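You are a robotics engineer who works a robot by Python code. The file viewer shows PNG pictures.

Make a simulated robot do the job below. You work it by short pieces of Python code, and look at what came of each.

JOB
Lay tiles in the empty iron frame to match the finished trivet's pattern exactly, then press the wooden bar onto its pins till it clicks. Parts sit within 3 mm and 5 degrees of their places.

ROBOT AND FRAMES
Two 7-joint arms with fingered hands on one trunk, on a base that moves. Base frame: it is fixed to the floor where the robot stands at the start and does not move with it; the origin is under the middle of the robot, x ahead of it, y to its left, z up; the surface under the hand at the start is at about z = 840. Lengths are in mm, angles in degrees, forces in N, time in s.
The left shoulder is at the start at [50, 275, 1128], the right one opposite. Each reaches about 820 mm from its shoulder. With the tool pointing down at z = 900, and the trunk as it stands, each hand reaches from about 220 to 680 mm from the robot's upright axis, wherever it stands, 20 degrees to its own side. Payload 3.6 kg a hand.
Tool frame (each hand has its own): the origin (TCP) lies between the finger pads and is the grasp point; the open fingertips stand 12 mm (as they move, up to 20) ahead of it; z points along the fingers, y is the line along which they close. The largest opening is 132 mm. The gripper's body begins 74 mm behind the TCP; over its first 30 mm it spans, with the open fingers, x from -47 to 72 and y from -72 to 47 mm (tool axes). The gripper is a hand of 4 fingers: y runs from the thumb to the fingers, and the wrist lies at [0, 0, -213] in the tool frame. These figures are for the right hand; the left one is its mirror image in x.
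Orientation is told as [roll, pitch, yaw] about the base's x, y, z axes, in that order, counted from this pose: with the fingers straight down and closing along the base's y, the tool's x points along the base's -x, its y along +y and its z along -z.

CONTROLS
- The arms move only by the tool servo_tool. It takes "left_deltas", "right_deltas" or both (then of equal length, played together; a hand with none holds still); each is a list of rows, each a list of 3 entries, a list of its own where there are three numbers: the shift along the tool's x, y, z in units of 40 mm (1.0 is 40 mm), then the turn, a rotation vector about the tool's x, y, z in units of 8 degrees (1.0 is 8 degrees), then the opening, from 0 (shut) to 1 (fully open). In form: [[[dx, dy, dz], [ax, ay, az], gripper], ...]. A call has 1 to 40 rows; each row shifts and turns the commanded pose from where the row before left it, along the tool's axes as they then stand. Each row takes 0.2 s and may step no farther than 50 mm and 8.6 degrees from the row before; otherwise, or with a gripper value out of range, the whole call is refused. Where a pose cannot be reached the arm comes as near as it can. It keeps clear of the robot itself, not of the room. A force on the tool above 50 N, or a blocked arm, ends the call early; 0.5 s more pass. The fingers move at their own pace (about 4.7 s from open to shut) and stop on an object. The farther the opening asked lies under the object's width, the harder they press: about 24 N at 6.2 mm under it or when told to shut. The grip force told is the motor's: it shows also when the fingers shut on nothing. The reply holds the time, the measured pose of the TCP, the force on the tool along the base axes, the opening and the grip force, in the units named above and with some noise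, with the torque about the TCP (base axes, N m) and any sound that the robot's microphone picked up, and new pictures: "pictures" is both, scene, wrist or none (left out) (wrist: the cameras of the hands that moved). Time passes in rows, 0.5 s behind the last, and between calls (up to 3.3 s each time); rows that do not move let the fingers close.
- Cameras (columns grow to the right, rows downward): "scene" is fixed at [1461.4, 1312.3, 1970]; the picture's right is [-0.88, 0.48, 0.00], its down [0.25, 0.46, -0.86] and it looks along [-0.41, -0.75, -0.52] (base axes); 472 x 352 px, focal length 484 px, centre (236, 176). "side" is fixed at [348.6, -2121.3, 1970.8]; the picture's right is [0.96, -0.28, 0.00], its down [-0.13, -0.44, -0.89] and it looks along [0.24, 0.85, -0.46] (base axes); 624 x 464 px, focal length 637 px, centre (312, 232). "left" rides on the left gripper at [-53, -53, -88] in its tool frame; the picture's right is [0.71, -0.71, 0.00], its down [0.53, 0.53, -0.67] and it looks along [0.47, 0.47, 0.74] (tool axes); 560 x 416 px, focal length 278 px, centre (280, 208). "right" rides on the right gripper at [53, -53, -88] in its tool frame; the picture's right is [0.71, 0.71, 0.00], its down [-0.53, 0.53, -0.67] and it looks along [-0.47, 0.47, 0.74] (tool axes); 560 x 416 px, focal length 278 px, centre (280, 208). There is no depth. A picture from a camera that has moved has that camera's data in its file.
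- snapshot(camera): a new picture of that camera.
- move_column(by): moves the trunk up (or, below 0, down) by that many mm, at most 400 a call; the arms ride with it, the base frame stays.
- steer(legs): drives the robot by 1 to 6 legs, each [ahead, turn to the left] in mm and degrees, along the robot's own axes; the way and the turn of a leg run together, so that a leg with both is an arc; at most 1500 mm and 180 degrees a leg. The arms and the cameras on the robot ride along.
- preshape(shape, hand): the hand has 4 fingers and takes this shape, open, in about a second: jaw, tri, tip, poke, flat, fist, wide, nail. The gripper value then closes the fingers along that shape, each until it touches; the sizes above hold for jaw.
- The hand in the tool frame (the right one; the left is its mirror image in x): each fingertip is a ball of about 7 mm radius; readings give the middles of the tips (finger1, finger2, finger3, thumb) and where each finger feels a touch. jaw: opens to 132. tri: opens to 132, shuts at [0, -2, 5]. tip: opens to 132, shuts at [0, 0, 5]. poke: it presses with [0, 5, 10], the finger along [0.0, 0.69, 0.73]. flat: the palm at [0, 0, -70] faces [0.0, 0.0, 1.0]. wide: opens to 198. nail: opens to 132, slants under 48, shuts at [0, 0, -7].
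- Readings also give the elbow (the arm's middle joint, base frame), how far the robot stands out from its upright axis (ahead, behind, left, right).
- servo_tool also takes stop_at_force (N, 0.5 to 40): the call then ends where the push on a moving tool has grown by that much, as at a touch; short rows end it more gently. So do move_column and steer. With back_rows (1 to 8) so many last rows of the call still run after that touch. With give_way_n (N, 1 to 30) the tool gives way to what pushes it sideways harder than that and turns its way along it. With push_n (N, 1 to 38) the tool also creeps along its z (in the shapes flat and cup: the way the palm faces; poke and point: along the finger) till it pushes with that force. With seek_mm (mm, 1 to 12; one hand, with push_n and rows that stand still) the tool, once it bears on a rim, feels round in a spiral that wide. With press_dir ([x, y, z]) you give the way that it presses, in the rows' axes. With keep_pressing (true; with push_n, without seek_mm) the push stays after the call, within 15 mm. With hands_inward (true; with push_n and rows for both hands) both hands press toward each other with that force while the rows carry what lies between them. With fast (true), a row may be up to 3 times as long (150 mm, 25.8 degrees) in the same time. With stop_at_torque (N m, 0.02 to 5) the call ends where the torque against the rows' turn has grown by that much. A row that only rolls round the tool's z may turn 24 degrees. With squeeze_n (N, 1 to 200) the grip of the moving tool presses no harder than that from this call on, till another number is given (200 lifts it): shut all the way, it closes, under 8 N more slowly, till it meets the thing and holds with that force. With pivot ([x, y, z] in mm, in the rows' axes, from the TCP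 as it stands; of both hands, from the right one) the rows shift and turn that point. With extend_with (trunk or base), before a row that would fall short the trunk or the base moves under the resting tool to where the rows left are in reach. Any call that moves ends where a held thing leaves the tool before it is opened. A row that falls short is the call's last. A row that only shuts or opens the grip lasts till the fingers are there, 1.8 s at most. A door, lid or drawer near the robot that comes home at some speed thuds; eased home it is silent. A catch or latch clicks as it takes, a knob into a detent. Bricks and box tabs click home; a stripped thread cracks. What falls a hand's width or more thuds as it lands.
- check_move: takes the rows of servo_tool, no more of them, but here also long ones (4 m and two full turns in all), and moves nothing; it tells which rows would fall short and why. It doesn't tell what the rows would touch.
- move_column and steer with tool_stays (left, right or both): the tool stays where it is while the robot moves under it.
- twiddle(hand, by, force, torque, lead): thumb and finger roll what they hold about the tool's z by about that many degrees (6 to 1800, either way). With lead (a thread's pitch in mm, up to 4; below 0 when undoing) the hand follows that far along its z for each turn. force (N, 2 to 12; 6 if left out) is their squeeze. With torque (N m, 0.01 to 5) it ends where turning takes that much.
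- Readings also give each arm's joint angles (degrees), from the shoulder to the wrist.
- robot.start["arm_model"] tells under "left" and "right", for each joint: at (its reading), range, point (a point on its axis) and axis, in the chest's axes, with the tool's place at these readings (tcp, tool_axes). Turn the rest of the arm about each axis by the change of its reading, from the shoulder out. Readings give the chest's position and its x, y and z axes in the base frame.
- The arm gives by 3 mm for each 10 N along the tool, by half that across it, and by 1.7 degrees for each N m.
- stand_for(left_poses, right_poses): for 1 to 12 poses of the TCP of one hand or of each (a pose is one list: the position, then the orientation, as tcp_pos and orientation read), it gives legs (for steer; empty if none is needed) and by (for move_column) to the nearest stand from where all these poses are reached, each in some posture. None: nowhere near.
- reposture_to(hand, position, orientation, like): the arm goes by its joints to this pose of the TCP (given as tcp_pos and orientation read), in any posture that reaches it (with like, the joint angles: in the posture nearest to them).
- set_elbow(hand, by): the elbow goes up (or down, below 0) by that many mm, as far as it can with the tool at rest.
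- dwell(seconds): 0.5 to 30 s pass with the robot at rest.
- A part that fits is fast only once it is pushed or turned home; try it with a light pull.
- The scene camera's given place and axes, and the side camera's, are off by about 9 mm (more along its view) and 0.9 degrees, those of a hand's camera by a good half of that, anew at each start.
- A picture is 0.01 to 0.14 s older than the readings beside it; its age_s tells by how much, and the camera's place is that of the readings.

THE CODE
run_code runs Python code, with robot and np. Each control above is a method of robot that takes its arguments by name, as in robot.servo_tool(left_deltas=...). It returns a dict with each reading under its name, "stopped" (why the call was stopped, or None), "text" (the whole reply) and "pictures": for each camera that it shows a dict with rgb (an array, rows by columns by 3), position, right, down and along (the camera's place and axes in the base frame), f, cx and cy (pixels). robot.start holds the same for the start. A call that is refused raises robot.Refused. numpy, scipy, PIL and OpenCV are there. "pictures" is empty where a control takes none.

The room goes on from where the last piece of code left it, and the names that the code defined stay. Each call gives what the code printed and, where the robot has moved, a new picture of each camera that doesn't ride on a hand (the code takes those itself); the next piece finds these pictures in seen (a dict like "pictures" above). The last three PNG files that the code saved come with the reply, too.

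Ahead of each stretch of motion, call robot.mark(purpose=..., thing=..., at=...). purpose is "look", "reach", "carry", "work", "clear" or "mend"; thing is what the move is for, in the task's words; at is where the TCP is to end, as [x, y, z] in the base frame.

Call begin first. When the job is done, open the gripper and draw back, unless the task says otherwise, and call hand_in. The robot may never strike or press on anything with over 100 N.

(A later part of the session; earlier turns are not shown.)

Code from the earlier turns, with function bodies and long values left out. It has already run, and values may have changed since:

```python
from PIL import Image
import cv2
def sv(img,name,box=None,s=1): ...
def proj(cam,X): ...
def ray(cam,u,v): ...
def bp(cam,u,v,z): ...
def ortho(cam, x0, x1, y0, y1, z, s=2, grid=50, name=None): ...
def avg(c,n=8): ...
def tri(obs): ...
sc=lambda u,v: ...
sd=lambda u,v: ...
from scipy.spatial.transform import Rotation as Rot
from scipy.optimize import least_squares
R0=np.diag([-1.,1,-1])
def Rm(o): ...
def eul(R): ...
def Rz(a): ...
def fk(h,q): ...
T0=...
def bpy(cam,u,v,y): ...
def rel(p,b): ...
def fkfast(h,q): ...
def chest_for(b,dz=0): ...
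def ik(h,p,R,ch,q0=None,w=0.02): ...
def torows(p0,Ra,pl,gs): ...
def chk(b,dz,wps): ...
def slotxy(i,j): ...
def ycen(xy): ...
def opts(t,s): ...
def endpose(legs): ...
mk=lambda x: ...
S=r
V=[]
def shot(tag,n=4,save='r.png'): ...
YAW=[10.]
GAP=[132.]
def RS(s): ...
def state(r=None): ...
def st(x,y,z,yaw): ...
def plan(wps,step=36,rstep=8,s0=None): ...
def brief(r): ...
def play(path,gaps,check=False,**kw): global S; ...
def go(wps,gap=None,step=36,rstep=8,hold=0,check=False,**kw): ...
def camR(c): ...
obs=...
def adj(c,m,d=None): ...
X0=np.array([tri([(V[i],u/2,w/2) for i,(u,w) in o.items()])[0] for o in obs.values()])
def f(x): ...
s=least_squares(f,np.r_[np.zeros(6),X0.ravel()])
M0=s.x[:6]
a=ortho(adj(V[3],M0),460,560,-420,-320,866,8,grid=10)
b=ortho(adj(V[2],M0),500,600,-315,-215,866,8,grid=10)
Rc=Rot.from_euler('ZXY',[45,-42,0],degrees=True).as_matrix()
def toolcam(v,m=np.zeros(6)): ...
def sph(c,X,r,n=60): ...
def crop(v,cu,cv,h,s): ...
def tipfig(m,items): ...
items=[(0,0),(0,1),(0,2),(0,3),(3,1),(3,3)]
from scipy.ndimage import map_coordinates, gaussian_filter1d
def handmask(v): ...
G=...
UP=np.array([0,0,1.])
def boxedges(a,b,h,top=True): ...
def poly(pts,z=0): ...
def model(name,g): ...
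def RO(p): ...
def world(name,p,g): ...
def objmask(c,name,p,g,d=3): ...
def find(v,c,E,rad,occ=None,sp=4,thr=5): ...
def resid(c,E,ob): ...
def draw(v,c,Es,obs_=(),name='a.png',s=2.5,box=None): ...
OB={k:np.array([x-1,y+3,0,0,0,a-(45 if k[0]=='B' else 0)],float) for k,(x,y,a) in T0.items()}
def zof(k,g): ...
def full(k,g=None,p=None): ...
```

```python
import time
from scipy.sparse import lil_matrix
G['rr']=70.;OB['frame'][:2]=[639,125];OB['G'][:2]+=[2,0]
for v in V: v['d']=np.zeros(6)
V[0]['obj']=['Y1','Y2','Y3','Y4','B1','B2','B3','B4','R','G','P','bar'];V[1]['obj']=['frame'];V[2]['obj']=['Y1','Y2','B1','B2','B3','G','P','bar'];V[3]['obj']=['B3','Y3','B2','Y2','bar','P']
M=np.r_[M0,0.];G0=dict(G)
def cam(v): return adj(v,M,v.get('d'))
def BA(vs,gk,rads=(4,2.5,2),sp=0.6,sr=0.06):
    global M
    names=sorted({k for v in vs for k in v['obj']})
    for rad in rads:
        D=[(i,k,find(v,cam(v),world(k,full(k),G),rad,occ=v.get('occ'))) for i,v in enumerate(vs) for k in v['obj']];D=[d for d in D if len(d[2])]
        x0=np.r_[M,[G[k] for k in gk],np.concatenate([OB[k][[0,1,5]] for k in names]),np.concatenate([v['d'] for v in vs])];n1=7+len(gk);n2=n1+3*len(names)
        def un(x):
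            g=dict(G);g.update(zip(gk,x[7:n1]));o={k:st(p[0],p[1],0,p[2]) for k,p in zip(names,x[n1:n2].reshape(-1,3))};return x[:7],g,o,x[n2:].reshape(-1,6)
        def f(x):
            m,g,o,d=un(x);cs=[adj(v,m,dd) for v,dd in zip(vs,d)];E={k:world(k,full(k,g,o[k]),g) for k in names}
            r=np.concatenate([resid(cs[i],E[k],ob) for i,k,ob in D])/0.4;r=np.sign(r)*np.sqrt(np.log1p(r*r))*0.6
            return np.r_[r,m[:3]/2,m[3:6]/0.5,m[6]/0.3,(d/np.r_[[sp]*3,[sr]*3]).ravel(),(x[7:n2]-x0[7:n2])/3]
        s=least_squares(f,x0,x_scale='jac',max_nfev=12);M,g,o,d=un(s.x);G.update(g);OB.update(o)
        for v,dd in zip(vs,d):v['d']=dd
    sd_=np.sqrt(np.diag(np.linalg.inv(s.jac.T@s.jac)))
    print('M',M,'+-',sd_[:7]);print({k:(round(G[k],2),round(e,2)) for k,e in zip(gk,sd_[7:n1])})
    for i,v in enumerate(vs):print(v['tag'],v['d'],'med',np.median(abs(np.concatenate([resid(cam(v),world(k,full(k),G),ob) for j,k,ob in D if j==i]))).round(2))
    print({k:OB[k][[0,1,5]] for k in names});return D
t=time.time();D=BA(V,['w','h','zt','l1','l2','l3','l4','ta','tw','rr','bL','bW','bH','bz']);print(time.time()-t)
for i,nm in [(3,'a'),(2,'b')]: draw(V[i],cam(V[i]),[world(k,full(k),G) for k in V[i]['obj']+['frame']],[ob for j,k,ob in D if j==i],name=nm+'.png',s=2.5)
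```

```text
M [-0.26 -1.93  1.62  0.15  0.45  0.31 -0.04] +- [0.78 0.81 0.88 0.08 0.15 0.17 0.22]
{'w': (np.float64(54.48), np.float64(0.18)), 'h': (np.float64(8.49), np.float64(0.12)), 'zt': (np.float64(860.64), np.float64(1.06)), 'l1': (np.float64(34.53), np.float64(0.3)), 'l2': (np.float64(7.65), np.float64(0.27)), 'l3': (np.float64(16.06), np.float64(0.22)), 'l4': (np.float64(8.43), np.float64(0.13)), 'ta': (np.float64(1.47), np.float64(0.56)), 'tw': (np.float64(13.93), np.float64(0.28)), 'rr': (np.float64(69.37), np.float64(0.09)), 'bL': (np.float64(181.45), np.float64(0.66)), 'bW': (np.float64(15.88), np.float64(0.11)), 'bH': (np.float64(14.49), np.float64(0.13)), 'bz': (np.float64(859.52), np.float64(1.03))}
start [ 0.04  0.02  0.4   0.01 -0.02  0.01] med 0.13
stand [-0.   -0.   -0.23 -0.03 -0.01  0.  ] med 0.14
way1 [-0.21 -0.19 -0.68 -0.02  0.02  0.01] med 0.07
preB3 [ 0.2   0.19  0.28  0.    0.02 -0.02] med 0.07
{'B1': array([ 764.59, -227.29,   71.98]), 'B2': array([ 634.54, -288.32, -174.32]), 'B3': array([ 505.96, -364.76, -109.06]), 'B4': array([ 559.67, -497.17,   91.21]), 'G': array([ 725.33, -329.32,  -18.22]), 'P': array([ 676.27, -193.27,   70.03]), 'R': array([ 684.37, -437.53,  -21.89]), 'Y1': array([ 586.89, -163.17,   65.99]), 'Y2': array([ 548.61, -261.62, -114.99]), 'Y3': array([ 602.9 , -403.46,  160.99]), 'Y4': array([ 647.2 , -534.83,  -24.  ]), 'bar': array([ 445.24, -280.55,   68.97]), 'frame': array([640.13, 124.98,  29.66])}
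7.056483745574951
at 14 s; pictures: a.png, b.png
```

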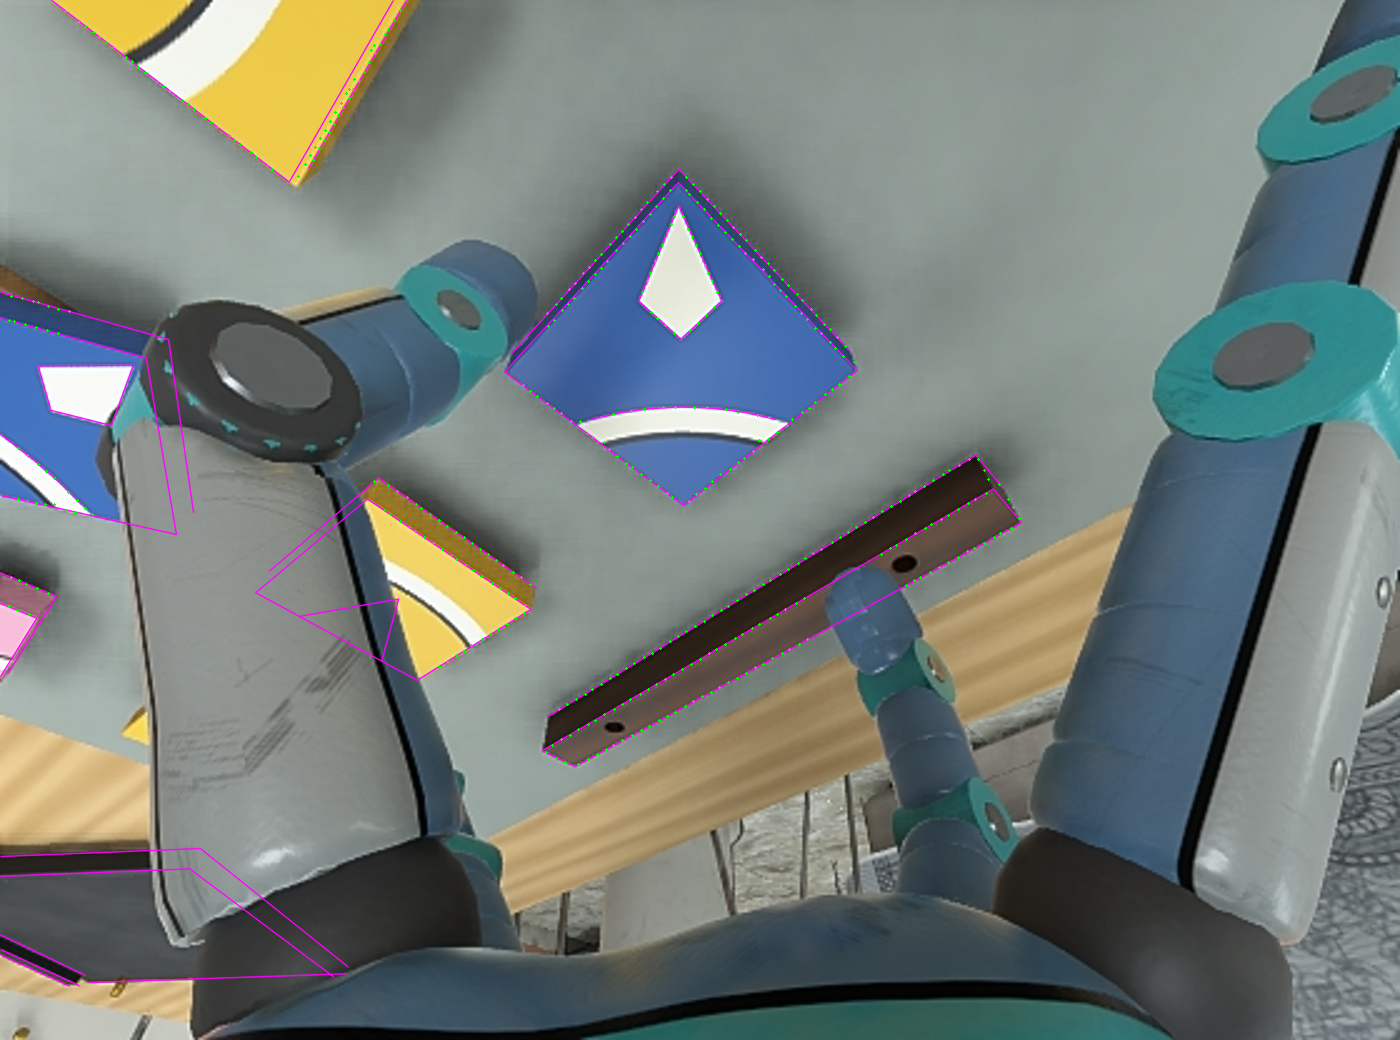

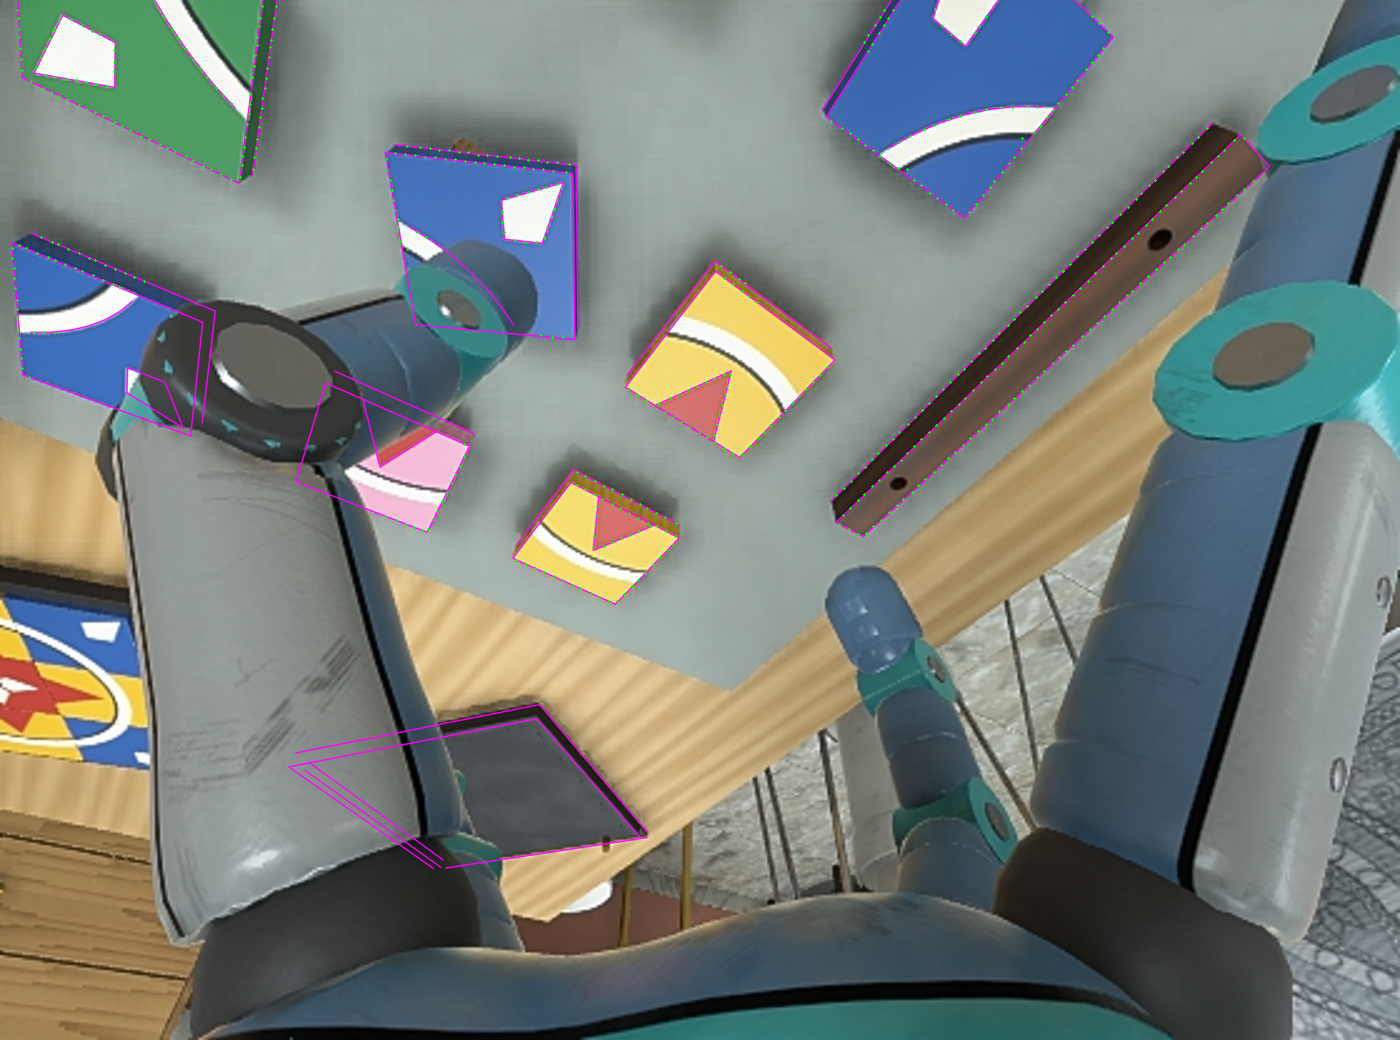

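```python
OB['Y3'][:2]+=[-1,0.3]
D=BA([V[0],V[2],V[3]],['w','h','zt','l1','l2','l3','l4','ta','tw','rr','bL','bW','bH','bz'],rads=(3,2,2,2),sp=0.4)
print(Rc@M[:3])
Image.fromarray(tipfig(M,items)).save('a.png')
```

```text
M [-0.53 -0.54 -0.36  0.08  0.47  0.38 -0.2 ] +- [0.7  1.09 1.22 0.08 0.14 0.16 0.22]
{'w': (np.float64(54.67), np.float64(0.16)), 'h': (np.float64(8.57), np.float64(0.12)), 'zt': (np.float64(862.75), np.float64(1.5)), 'l1': (np.float64(34.63), np.float64(0.29)), 'l2': (np.float64(7.67), np.float64(0.27)), 'l3': (np.float64(16.11), np.float64(0.22)), 'l4': (np.float64(8.46), np.float64(0.13)), 'ta': (np.float64(1.29), np.float64(0.53)), 'tw': (np.float64(13.91), np.float64(0.27)), 'rr': (np.float64(69.35), np.float64(0.09)), 'bL': (np.float64(182.06), np.float64(0.63)), 'bW': (np.float64(15.95), np.float64(0.11)), 'bH': (np.float64(14.51), np.float64(0.13)), 'bz': (np.float64(861.88), np.float64(1.5))}
start [-0.01 -0.01  0.22  0.02 -0.02 -0.01] med 0.12
way1 [-0.05 -0.08 -0.49 -0.03 -0.    0.01] med 0.07
preB3 [ 0.05  0.09  0.27 -0.    0.   -0.  ] med 0.07
{'B1': array([ 765.52, -227.09,   71.88]), 'B2': array([ 635.03, -288.21, -174.35]), 'B3': array([ 505.97, -364.79, -109.08]), 'B4': array([ 559.48, -497.27,   91.21]), 'G': array([ 726.04, -329.44,  -18.23]), 'P': array([ 677.03, -192.82,   69.94]), 'R': array([ 684.51, -437.91,  -22.03]), 'Y1': array([ 587.35, -162.45,   65.93]), 'Y2': array([ 548.83, -261.28, -115.08]), 'Y3': array([ 601.82, -403.26,  160.93]), 'Y4': array([ 647.2 , -534.83,  -24.  ]), 'bar': array([ 445.13, -280.34,   68.95])}
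[ 0.08 -0.83  0.09]
at 14 s; pictures: a.png
```

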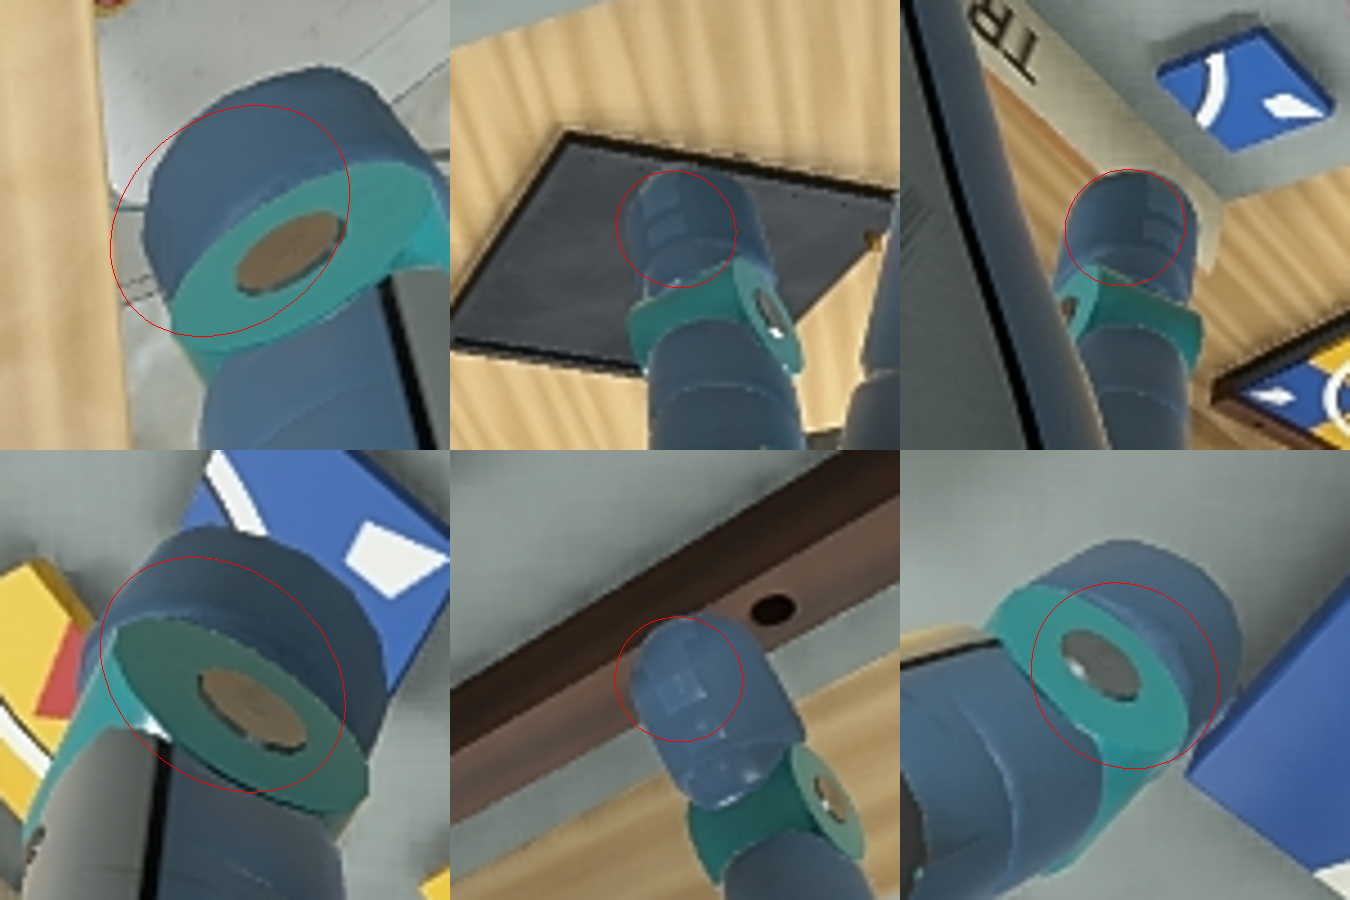

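```python
import inspect
def BA(vs,gk,rads=(3,2,2),sp=0.3,sr=0.04,pri={}):
    global M
    names=sorted({k for v in vs for k in v['obj']})
    for rad in rads:
        D=[(i,k,find(v,cam(v),world(k,full(k),G),rad,occ=v.get('occ'))) for i,v in enumerate(vs) for k in v['obj']];D=[d for d in D if len(d[2])]
        x0=np.r_[M,[G[k] for k in gk],np.concatenate([OB[k][[0,1,5]] for k in names]),np.concatenate([v['d'] for v in vs])];n1=7+len(gk);n2=n1+3*len(names)
        def un(x):
            g=dict(G);g.update(zip(gk,map(float,x[7:n1])));o={k:st(p[0],p[1],0,p[2]) for k,p in zip(names,x[n1:n2].reshape(-1,3))};return x[:7],g,o,x[n2:].reshape(-1,6)
        def f(x):
            m,g,o,d=un(x);cs=[adj(v,m,dd) for v,dd in zip(vs,d)];E={k:world(k,full(k,g,o[k]),g) for k in names}
            r=np.concatenate([resid(cs[i],E[k],ob) for i,k,ob in D])/0.4;r=np.sign(r)*np.sqrt(np.log1p(r*r))*0.6
            return np.r_[r,(m[0]+1.8)/0.4,m[1:3]/2,(Rc@m[:3])[2]/0.1,m[3:6]/0.5,m[6]/0.2,(d/np.r_[[sp]*3,[sr]*3]).ravel(),(x[7:n2]-x0[7:n2])/3,[(g[k]-a)/b for k,(a,b) in pri.items()]]
        s=least_squares(f,x0,x_scale='jac',max_nfev=12);M,g,o,d=un(s.x);G.update(g);OB.update(o)
        for v,dd in zip(vs,d):v['d']=dd
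    sd_=np.sqrt(np.diag(np.linalg.inv(s.jac.T@s.jac)))
    print('M',M,'+-',sd_[:7]);print({k:'%.2f+-%.2f'%(G[k],e) for k,e in zip(gk,sd_[7:n1])})
    for i,v in enumerate(vs):print(v['tag'],v['d'],'med',np.median(abs(np.concatenate([resid(cam(v),world(k,full(k),G),ob) for j,k,ob in D if j==i]))).round(2))
    print({k:OB[k][[0,1,5]] for k in names});return D
GK=['w','h','zt','l1','l2','l3','l4','ta','tw','rr','bL','bW','bH','bz']
D=BA([V[0],V[2],V[3]],GK,rads=(2,2))
def vstate(c):
    R=camR(c)@Rc.T;u,_,vt=np.linalg.svd(R);R=u@vt;p=c['position']-R@[53,-53,-88.]
    return np.r_[p,rstate(R@R0.T,YAW[0])]
def rstate(R,y0):
    z=R[:,2];ax=np.cross([0,0,1],z);a=np.arcsin(np.linalg.norm(ax));w=ax/(np.linalg.norm(ax)+1e-12)*a
    Q=Rot.from_rotvec(-w).as_matrix()@R;y=np.degrees(np.arctan2(Q[1,0],Q[0,0]));y+=360*round((y0-y)/360)
    return np.r_[np.degrees(w[:2]),y]
def state(r=None): return vstate(robot.snapshot(camera='right')['pictures']['right'])
def brief(r):
    print('t',r['t'],'stop:',r['stopped'],'| true',state(),'F',r['right_contact_force'],'T',r['right_wrist_torque'],'gap',r['right_finger_gap'],'grip',r['right_grasp_force'],'tips',r['right_fingertips'][1::2],'q',np.round(r['right_joint angles']).astype(int),{k:r[k] for k in r if k not in robot.start and 'allow' not in k})
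def shot(tag,n=4,save=None,obj=()):
    p=avg('right',n);p['tag']=tag;p['S']={k:v for k,v in S.items() if k!='pictures'};p['d']=np.zeros(6);p['obj']=list(obj);p['st']=vstate(p);V.append(p)
    if save: sv(p['rgb'],save,s=2)
    return p
def fit(v,k,p0,free=(0,1,5),rads=(6,3,2,2),occ=None,quiet=False,w=0.05):
    c=cam(v);p=np.array(p0,float);free=list(free)
    for rad in rads:
        ob=find(v,c,world(k,p,G),rad,occ=occ,sp=3);p1=p.copy()
        if len(ob)<5: print(k,'not seen');return p,ob
        def f(x):
            q=p1.copy();q[free]=x;return np.r_[resid(c,world(k,q,G),ob),(x-p1[free])*w]
        s=least_squares(f,p[free],loss='cauchy',f_scale=max(0.3,(rad-2)/3));p[free]=s.x
    if not quiet: print('fit',k,p,'n',len(ob),'med %.2f'%np.median(abs(s.fun)),'inl %.2f'%np.mean(abs(s.fun)<0.5))
    return p,ob
print(vstate(V[3]),state())
v=shot('preB3b');p,ob=fit(v,'B3',full('B3'))
robot.mark(purpose='reach',thing='blue corner tile',at=[p[0],p[1],864.5])
go([st(p[0],p[1],880,p[5]+180),st(p[0],p[1],G['zt']+1.8,p[5]+180)],gap=66,step=8,stop_at_force=3)
v=shot('atB3',save='a.png');fit(v,'B3',full('B3'),free=(0,1,2,5));
```

```text
M [-1.6  -0.7  -0.63  0.01  0.62  0.26 -0.09] +- [0.34 0.45 0.4  0.07 0.1  0.13 0.17]
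{'w': '54.69+-0.14', 'h': '8.58+-0.12', 'zt': '862.76+-0.51', 'l1': '34.64+-0.29', 'l2': '7.68+-0.27', 'l3': '16.11+-0.22', 'l4': '8.46+-0.13', 'ta': '1.30+-0.53', 'tw': '13.91+-0.26', 'rr': '69.36+-0.09', 'bL': '182.11+-0.57', 'bW': '15.97+-0.11', 'bH': '14.50+-0.13', 'bz': '862.01+-0.51'}
start [ 0.03  0.07  0.2   0.02 -0.01 -0.  ] med 0.12
way1 [-0.13 -0.02 -0.43 -0.02 -0.    0.  ] med 0.07
preB3 [ 0.09 -0.07  0.23 -0.   -0.   -0.  ] med 0.08
{'B1': array([ 765.83, -226.06,   72.03]), 'B2': array([ 635.53, -287.62, -174.15]), 'B3': array([ 506.7 , -364.63, -108.9 ]), 'B4': array([ 560.55, -496.93,   91.42]), 'G': array([ 726.67, -328.6 ,  -18.03]), 'P': array([ 677.26, -191.99,   70.16]), 'R': array([ 685.41, -437.16,  -21.9 ]), 'Y1': array([ 587.46, -161.83,   66.08]), 'Y2': array([ 549.2 , -260.89, -114.92]), 'Y3': array([ 602.66, -402.83,  161.12]), 'Y4': array([ 647.2 , -534.83,  -24.  ]), 'bar': array([ 445.58, -280.33,   69.17])}
[ 503.97 -367.67  909.69   -0.27    0.02   71.04] [ 503.97 -367.67  909.69   -0.27    0.02   71.04]
fit B3 [ 506.63 -364.63  862.76    0.      0.   -108.89] n 221 med 0.10 inl 0.93
t 15.8 stop: None | true [ 507.99 -367.03  865.8    -0.32   -0.05   71.02] F [0.8, 0.4, -0.3] T [0.01, 0.01, 0.0] gap 64.9 grip 0.1 tips [[-0.6, 39.4, 5.5], [0.4, -38.8, 5.0]] q [  42  119 -102  119  -88   28   33] {}
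fit B3 [ 508.37 -366.43  863.07    0.      0.   -108.82] n 250 med 0.18 inl 0.81
at 16 s; pictures: scene, side, a.png
```

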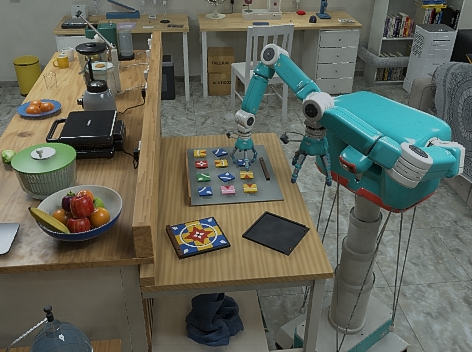

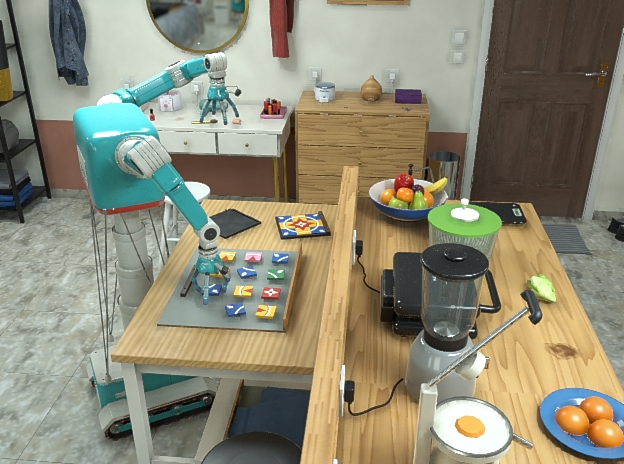

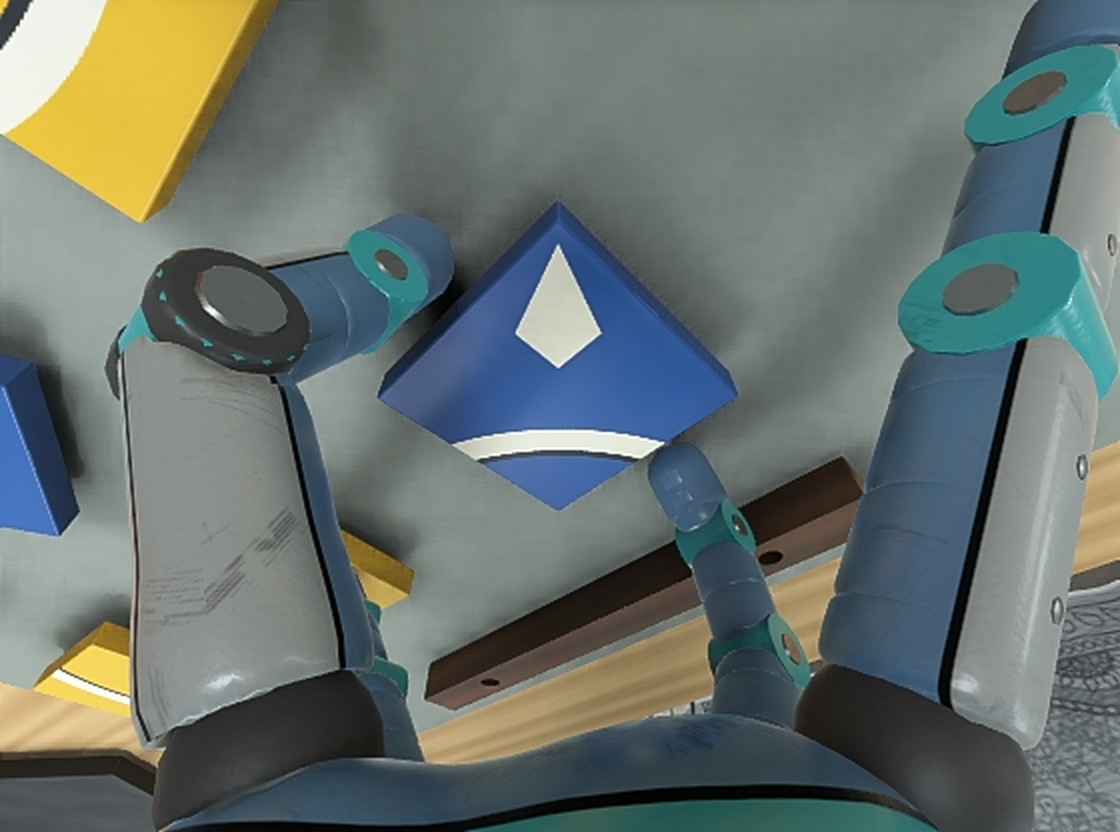

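```python
print(S['right_fingertips'],S['right_tcp_pos'],state())
def intool(v,p):
    s=v['st'];R=RS(s);return R.T@(p[:3]-s[:3]-v['d'][:3]),R.T@RO(p)
v=shot('atB3b');p,ob=fit(v,'B3',full('B3'),free=(0,1,2,5));print(intool(v,p)[0]);p,ob=fit(v,'B3',p,free=range(6));print(intool(v,p)[0])
im=draw(v,cam(v),[world('B3',p,G)],[ob],s=5,box=(150,80,410,290),name=None)
for k in(1,3): cv2.polylines(im,[((sph(toolcam(v,M),S['right_fingertips'][k],7)-[150,80])*5).astype(np.int32)],True,(255,0,0),1)
Image.fromarray(im).save('a.png');sv(avg('side')['rgb'],'b.png',(160,220,280,320),8)
```

```text
[[91.7, -0.2, -5.2], [-0.6, 39.4, 5.5], [-91.9, 0.1, -5.2], [0.4, -38.8, 5.0]] [507.1, -367.4, 865.5] [ 507.99 -367.03  865.8    -0.32   -0.05   71.02]
fit B3 [ 508.37 -366.43  863.07    0.      0.   -108.82] n 250 med 0.17 inl 0.81
[-0.7  -0.16  2.73]
fit B3 [ 508.36 -366.43  863.03    0.1    -0.36 -108.9 ] n 249 med 0.15 inl 0.85
[-0.7  -0.15  2.77]
at 16 s; pictures: a.png, b.png
```

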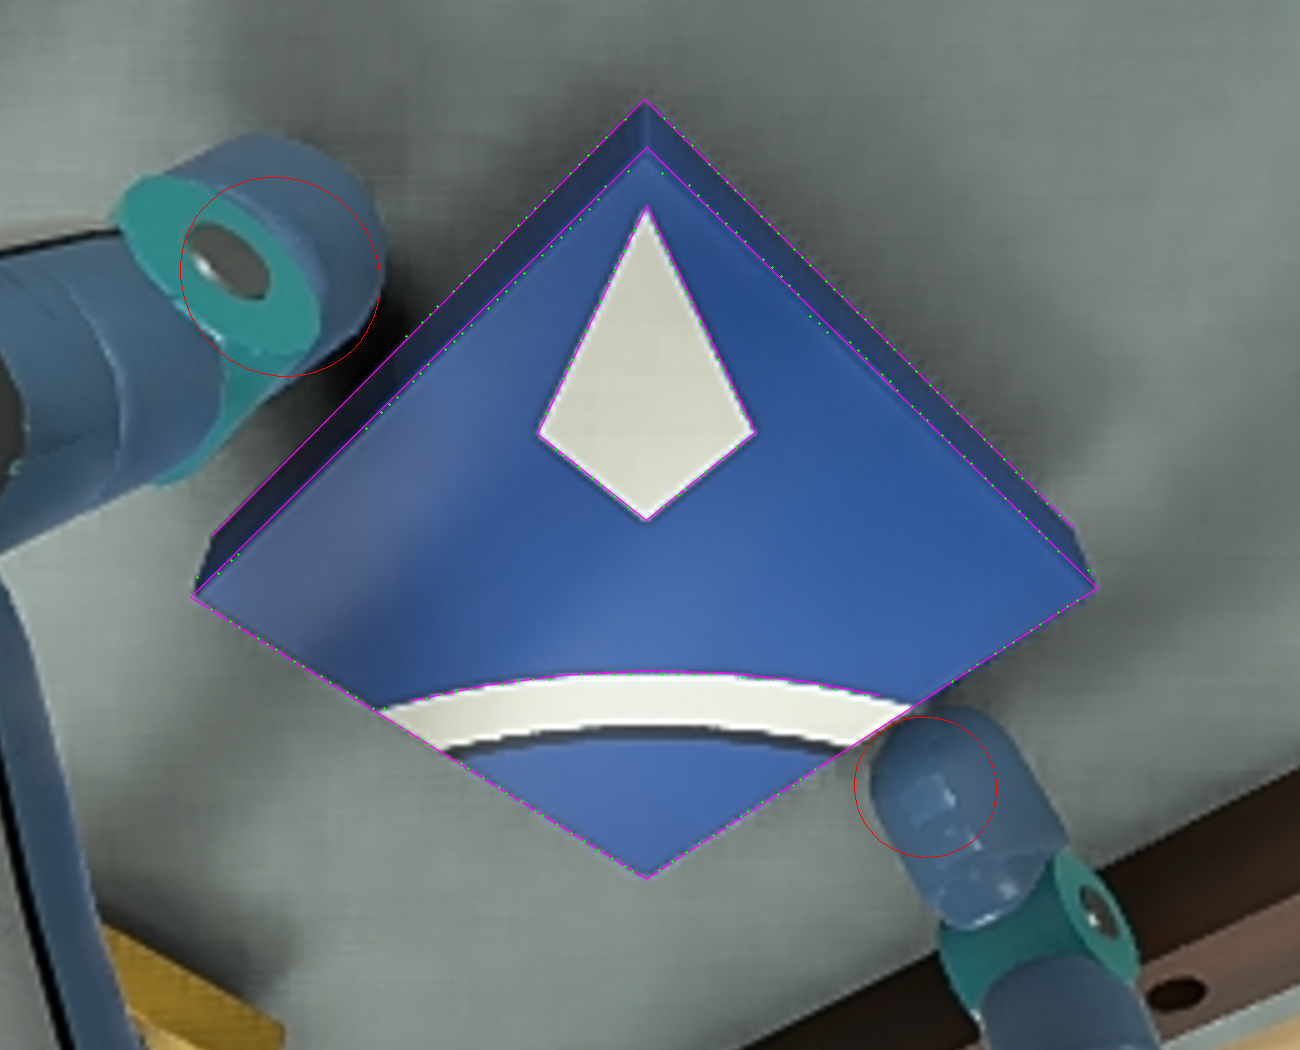

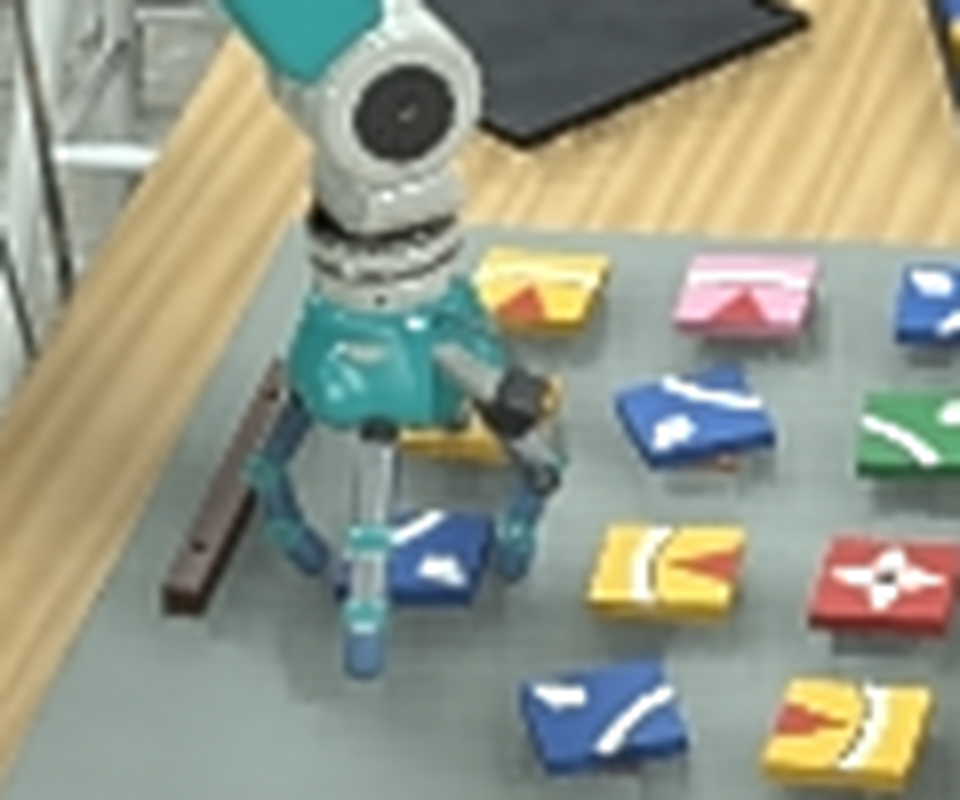

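```python
def brief(r):
    print('t',r['t'],'stop:',r['stopped'],'| cam',state(),'read',r['right_tcp_pos'],'F',r['right_contact_force'],'T',r['right_wrist_torque'],'gap',r['right_finger_gap'],'grip',r['right_grasp_force'],'tips',r['right_fingertips'],'q',np.round(r['right_joint angles']).astype(int),{k:r[k] for k in r if k not in robot.start and 'allow' not in k})
def grip(gap,n=1,**kw):
    global S
    S=robot.servo_tool(right_deltas=[[[0,0,0],[0,0,0],gap/132]]*n,**kw);GAP[0]=gap;brief(S);return S
grip(48,2,squeeze_n=12)
v=shot('gripB3',save='a.png');p,ob=fit(v,'B3',p,free=range(6));print(intool(v,p)[0])
```

```text
t 17.3 stop: None | cam [ 506.39 -365.03  864.37   -0.09   -0.05   70.94] read [506.8, -364.9, 866.6] F [0.4, 0.7, 0.0] T [0.09, -0.04, -0.02] gap 49.9 grip 9.0 tips [[84.5, 0.5, 0.2], [0.6, 32.9, 5.6], [-86.5, -0.4, -0.7], [-0.2, -30.9, 5.4]] q [  42  119 -102  119  -88   28   33] {'left_mean force': [-0.15, 0.14, -0.01], 'right_mean force': [0.0, 0.15, 0.21], 'right_touch': [None, [0.5, 28.2, 5.4], [-87.9, 0.2, 4.0], [-0.6, -27.0, 5.2]]}
fit B3 [ 506.09 -364.39  862.34   -0.82    0.27 -109.1 ] n 220 med 0.11 inl 0.81
[-0.51  0.49  2.03]
at 17 s; pictures: scene, side, a.png
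```

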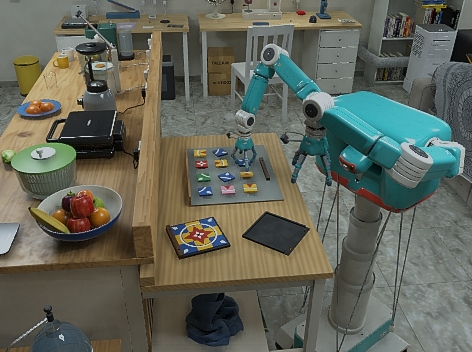

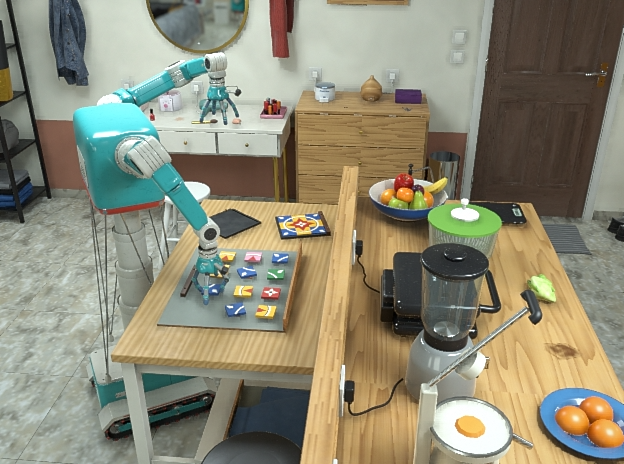

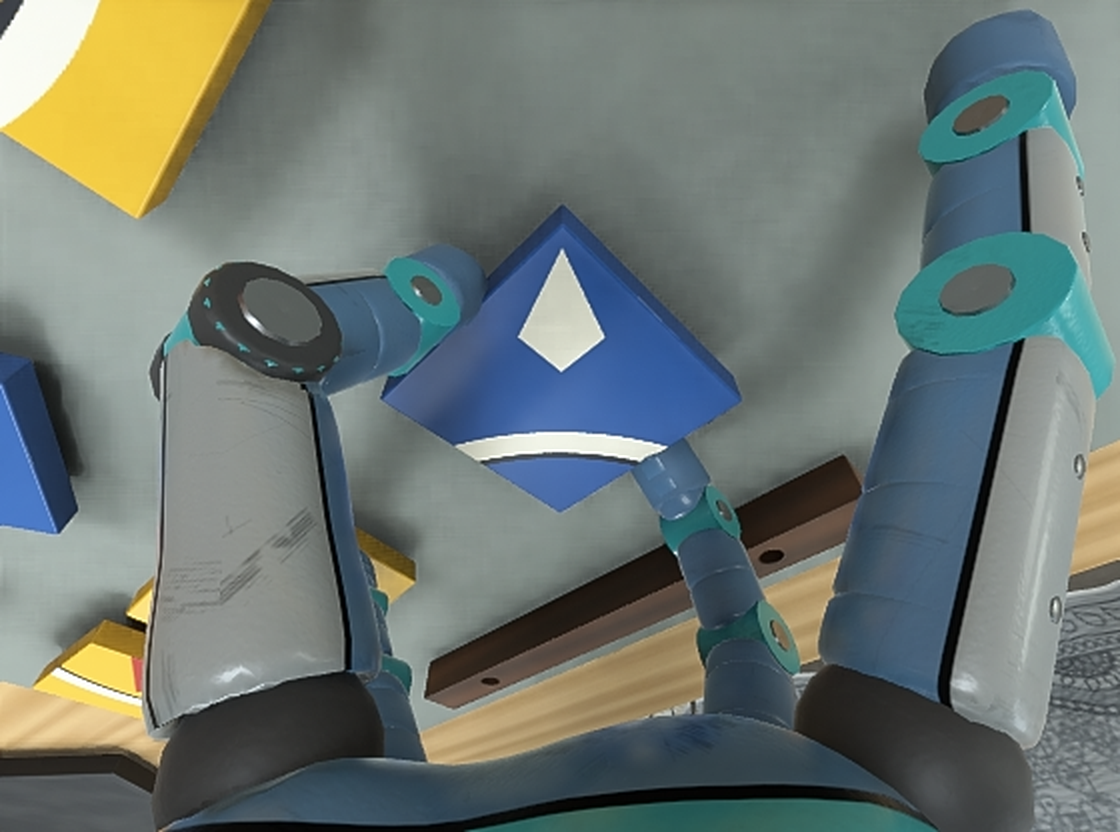

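```python
def meas():
    s=state();s[:3]=(s[:3]+np.array(S['right_tcp_pos']))/2;s[3:]=(s[3:]+rstate(Rm(S['right_orientation'])@R0.T,YAW[0]))/2;return s
CMD=meas();CMD[3:5]=[-0.1,0];print(CMD)
def play(path,gaps,check=False,**kw):
    global S,CMD
    rows=torows(CMD[:3],RS(CMD),[(s[:3],RS(s)) for s in path],[g/132 for g in gaps])
    if check:
        t=robot.check_move(right_deltas=rows)['text']
        if 'would fall short: row' in t: raise RuntimeError(t)
    S=robot.servo_tool(right_deltas=rows,**kw);YAW[0]=path[-1][5];GAP[0]=gaps[-1]
    CMD=meas() if S['stopped'] else np.array(path[-1]);print('CMD',CMD,'rows',len(rows));brief(S);return S
def go(wps,gap=None,step=36,rstep=8,hold=0,check=False,**kw):
    path=plan(wps,step,rstep,s0=CMD);path+=[path[-1]]*hold
    return play(path,[GAP[0] if gap is None else gap]*len(path),check,**kw)
def F2W(a,b,fp=None):
    fp=OB['frame'] if fp is None else fp;return fp[:2]+(Rz(fp[5])@[a,b,0])[:2]
def W2F(p,fp=None):
    fp=OB['frame'] if fp is None else fp;return (Rz(-fp[5])@[p[0]-fp[0],p[1]-fp[1],0])[:2]
def handmask(v):
    if 'mask' in v: return v['mask']
    m=np.zeros((832,1120),np.uint8);T=np.array(v['S']['right_fingertips']);sh=max(0,(44.5+T[3][1])*4.2)
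    cv2.fillPoly(m,[np.array([(150,832),(130,755),(76+sh*.9,350),(110+sh*.9,300),(128+sh*.9,250),(200+sh,238),(260+sh,250),(292+sh,310),(285+sh,380),(312+sh,450),(372+sh*.4,620),(374+sh*.3,668),(410,660),(425,735),(540,755),(640,718),(715,712),(700,650),(745,610),(790,615),(815,660),(820,650),(828,595),(905,350),(893,300),(930,250),(968,226),(985,135),(1003,110),(1053,50),(1073,0),(1120,0),(1120,832)]).astype(np.int32)],1)
    c=toolcam(v,M)
    for k,e in enumerate([(1,0),(0,1),(-1,0),(0,-1)]):
        e=np.array([*e,0.]);t=T[k];j=t+[0,0,-16]+e*5;kn=e*min(60,t@e+24)+[0,0,-38]
        if k in(0,2): j=t+[0,0,-15]-e*6;kn=e*68+[0,0,-42]
        for (A,ra),(Bb,rb) in [((t,7.5),(j,9.5)),((j,9.5),(kn,9.5))]:
            h=cv2.convexHull((2*np.vstack([sph(c,A,ra),sph(c,Bb,rb)])).astype(np.int32));cv2.fillConvexPoly(m,h,1)
    v['mask']=cv2.dilate(m,np.ones((7,7),np.uint8))[::2,::2]>0;return v['mask']
HOLD=intool(v,p)
def held(v,H=None):
    H=H or HOLD;s=v['st'];R=RS(s);return np.r_[s[:3]+v['d'][:3]+R@H[0],rstate(R@H[1],0)]
xy=F2W(37.5,-53)
robot.mark(purpose='carry',thing='blue corner tile',at=[*xy,853])
c0=CMD.copy()
go([c0+[0,0,22,0,0,0],st(625,-190,905,92),st(*xy,890,119.7)],step=32,check=True)
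v=shot('hoverB3',save='a.png');p,ob=fit(v,'B3',held(v),free=range(6));print(intool(v,p)[0])
draw(v,cam(v),[world('B3',p,G),world('frame',full('frame'),G)],name='b.png');
```

```text
[ 506.59 -364.97  865.49   -0.1     0.     70.97]
CMD [698.94  97.48 890.     0.     0.   119.7 ] rows 19
t 22.3 stop: None | cam [696.79  95.29 891.83   0.11  -0.09 119.82] read [698.0, 93.3, 893.1] F [0.4, 0.3, -0.6] T [-0.02, -0.01, -0.01] gap 50.0 grip 7.7 tips [[76.1, 0.2, 4.0], [0.6, 32.9, 5.6], [-75.0, 0.3, 4.0], [0.2, -31.5, 4.1]] q [  73   48  -84  107 -100   75   55] {'right_touch': [None, [-0.4, 28.0, 4.5], None, [0.2, -27.3, 4.3]]}
fit B3 [696.12  95.48 889.72  -1.09  -0.72 -60.2 ] n 221 med 0.18 inl 0.82
[-0.49  0.49  2.11]
at 22 s; pictures: scene, side, a.png, b.png
```

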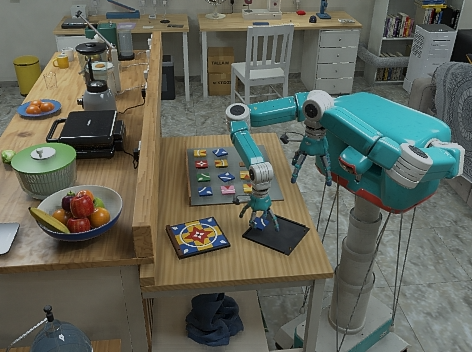

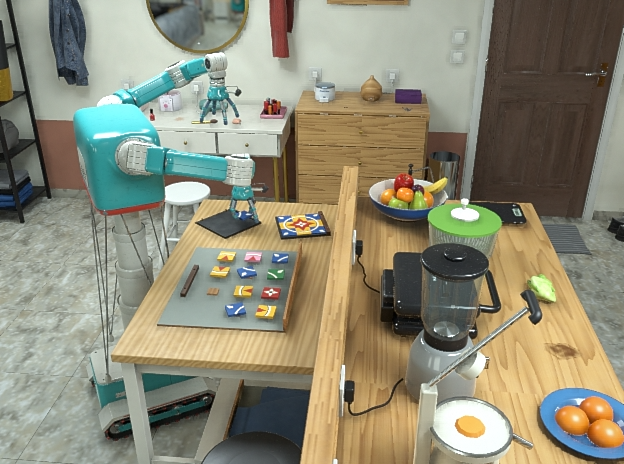

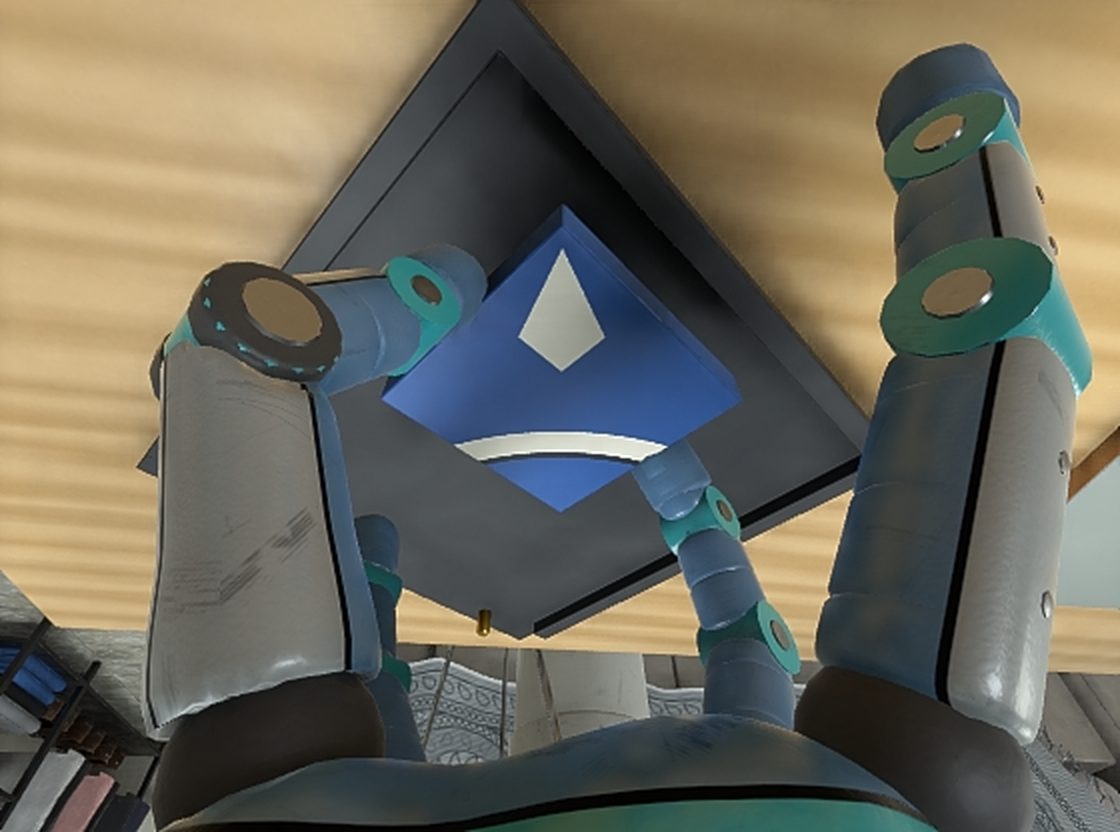

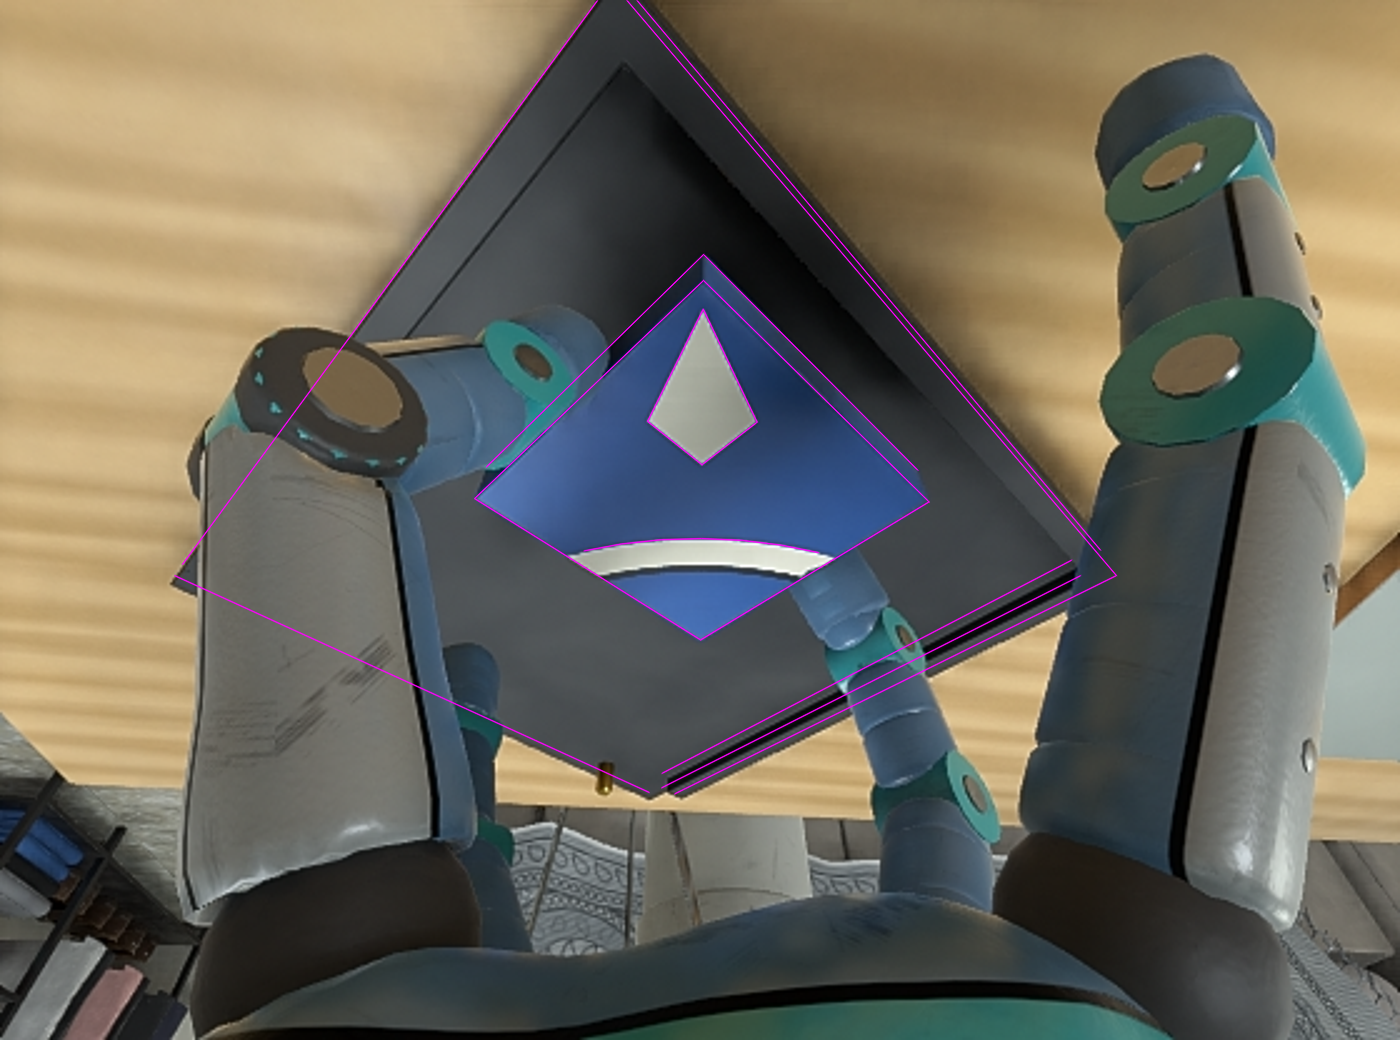

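```python
_model0=model
def model(name,g):
    if name[0]!='f': return _model0(name,g)
    i=g['fi'];o=i+g['fr'];h=g['fh'];t=-g['ft'];e=g['fe'];m=g['fn'];E=[]
    for s in(1,-1):
        E+=[[(s*i,-i,0),(s*i,m,0),(-s,0,0)],[(s*i,-i,h),(s*i,m,h),UP],[(s*o,-o,h),(s*o,m,h),UP],[(s*o,-o,t),(s*o,e,t),(s,0,0)],[(s*o,m,0),(s*o,e,0),UP]]
    E+=[[(-i,-i,0),(i,-i,0),(0,1,0)],[(-i,-i,h),(i,-i,h),UP],[(-o,-o,h),(o,-o,h),UP],[(-o,-o,t),(o,-o,t),(0,-1,0)],[(-o,e,0),(o,e,0),UP],[(-o,e,t),(o,e,t),(0,1,0)]]
    return np.array(E,float)
vh=v;HOLD=intool(v,p);v['occ']=objmask(cam(v),'B3',p,G)
pf=full('frame');pf[:2]+=[-2,1.5]
pf,ob=fit(v,'frame',pf,free=(0,1,2,5),rads=(6,6,3,2),occ=v['occ'])
vv=dict(v);vv['rgb']=(255*(v['rgb']/255.)**0.6).astype(np.uint8)
draw(vv,cam(v),[world('frame',pf,G)],[ob],name='a.png',s=3.5,box=(50,0,450,330));
pf1,ob=fit(V[1],'frame',pf,free=(0,1,2,5),rads=(3,2));draw(V[1],cam(V[1]),[world('frame',pf1,G)],[ob],name='b.png',s=6,box=(335,25,520,200));
```

```text
fit frame [640.6  123.65 846.14   0.     0.    29.79] n 334 med 0.18 inl 0.67
fit frame [640.27 124.23 846.72   0.     0.    29.79] n 201 med 0.13 inl 0.94
at 22 s; pictures: a.png, b.png
```

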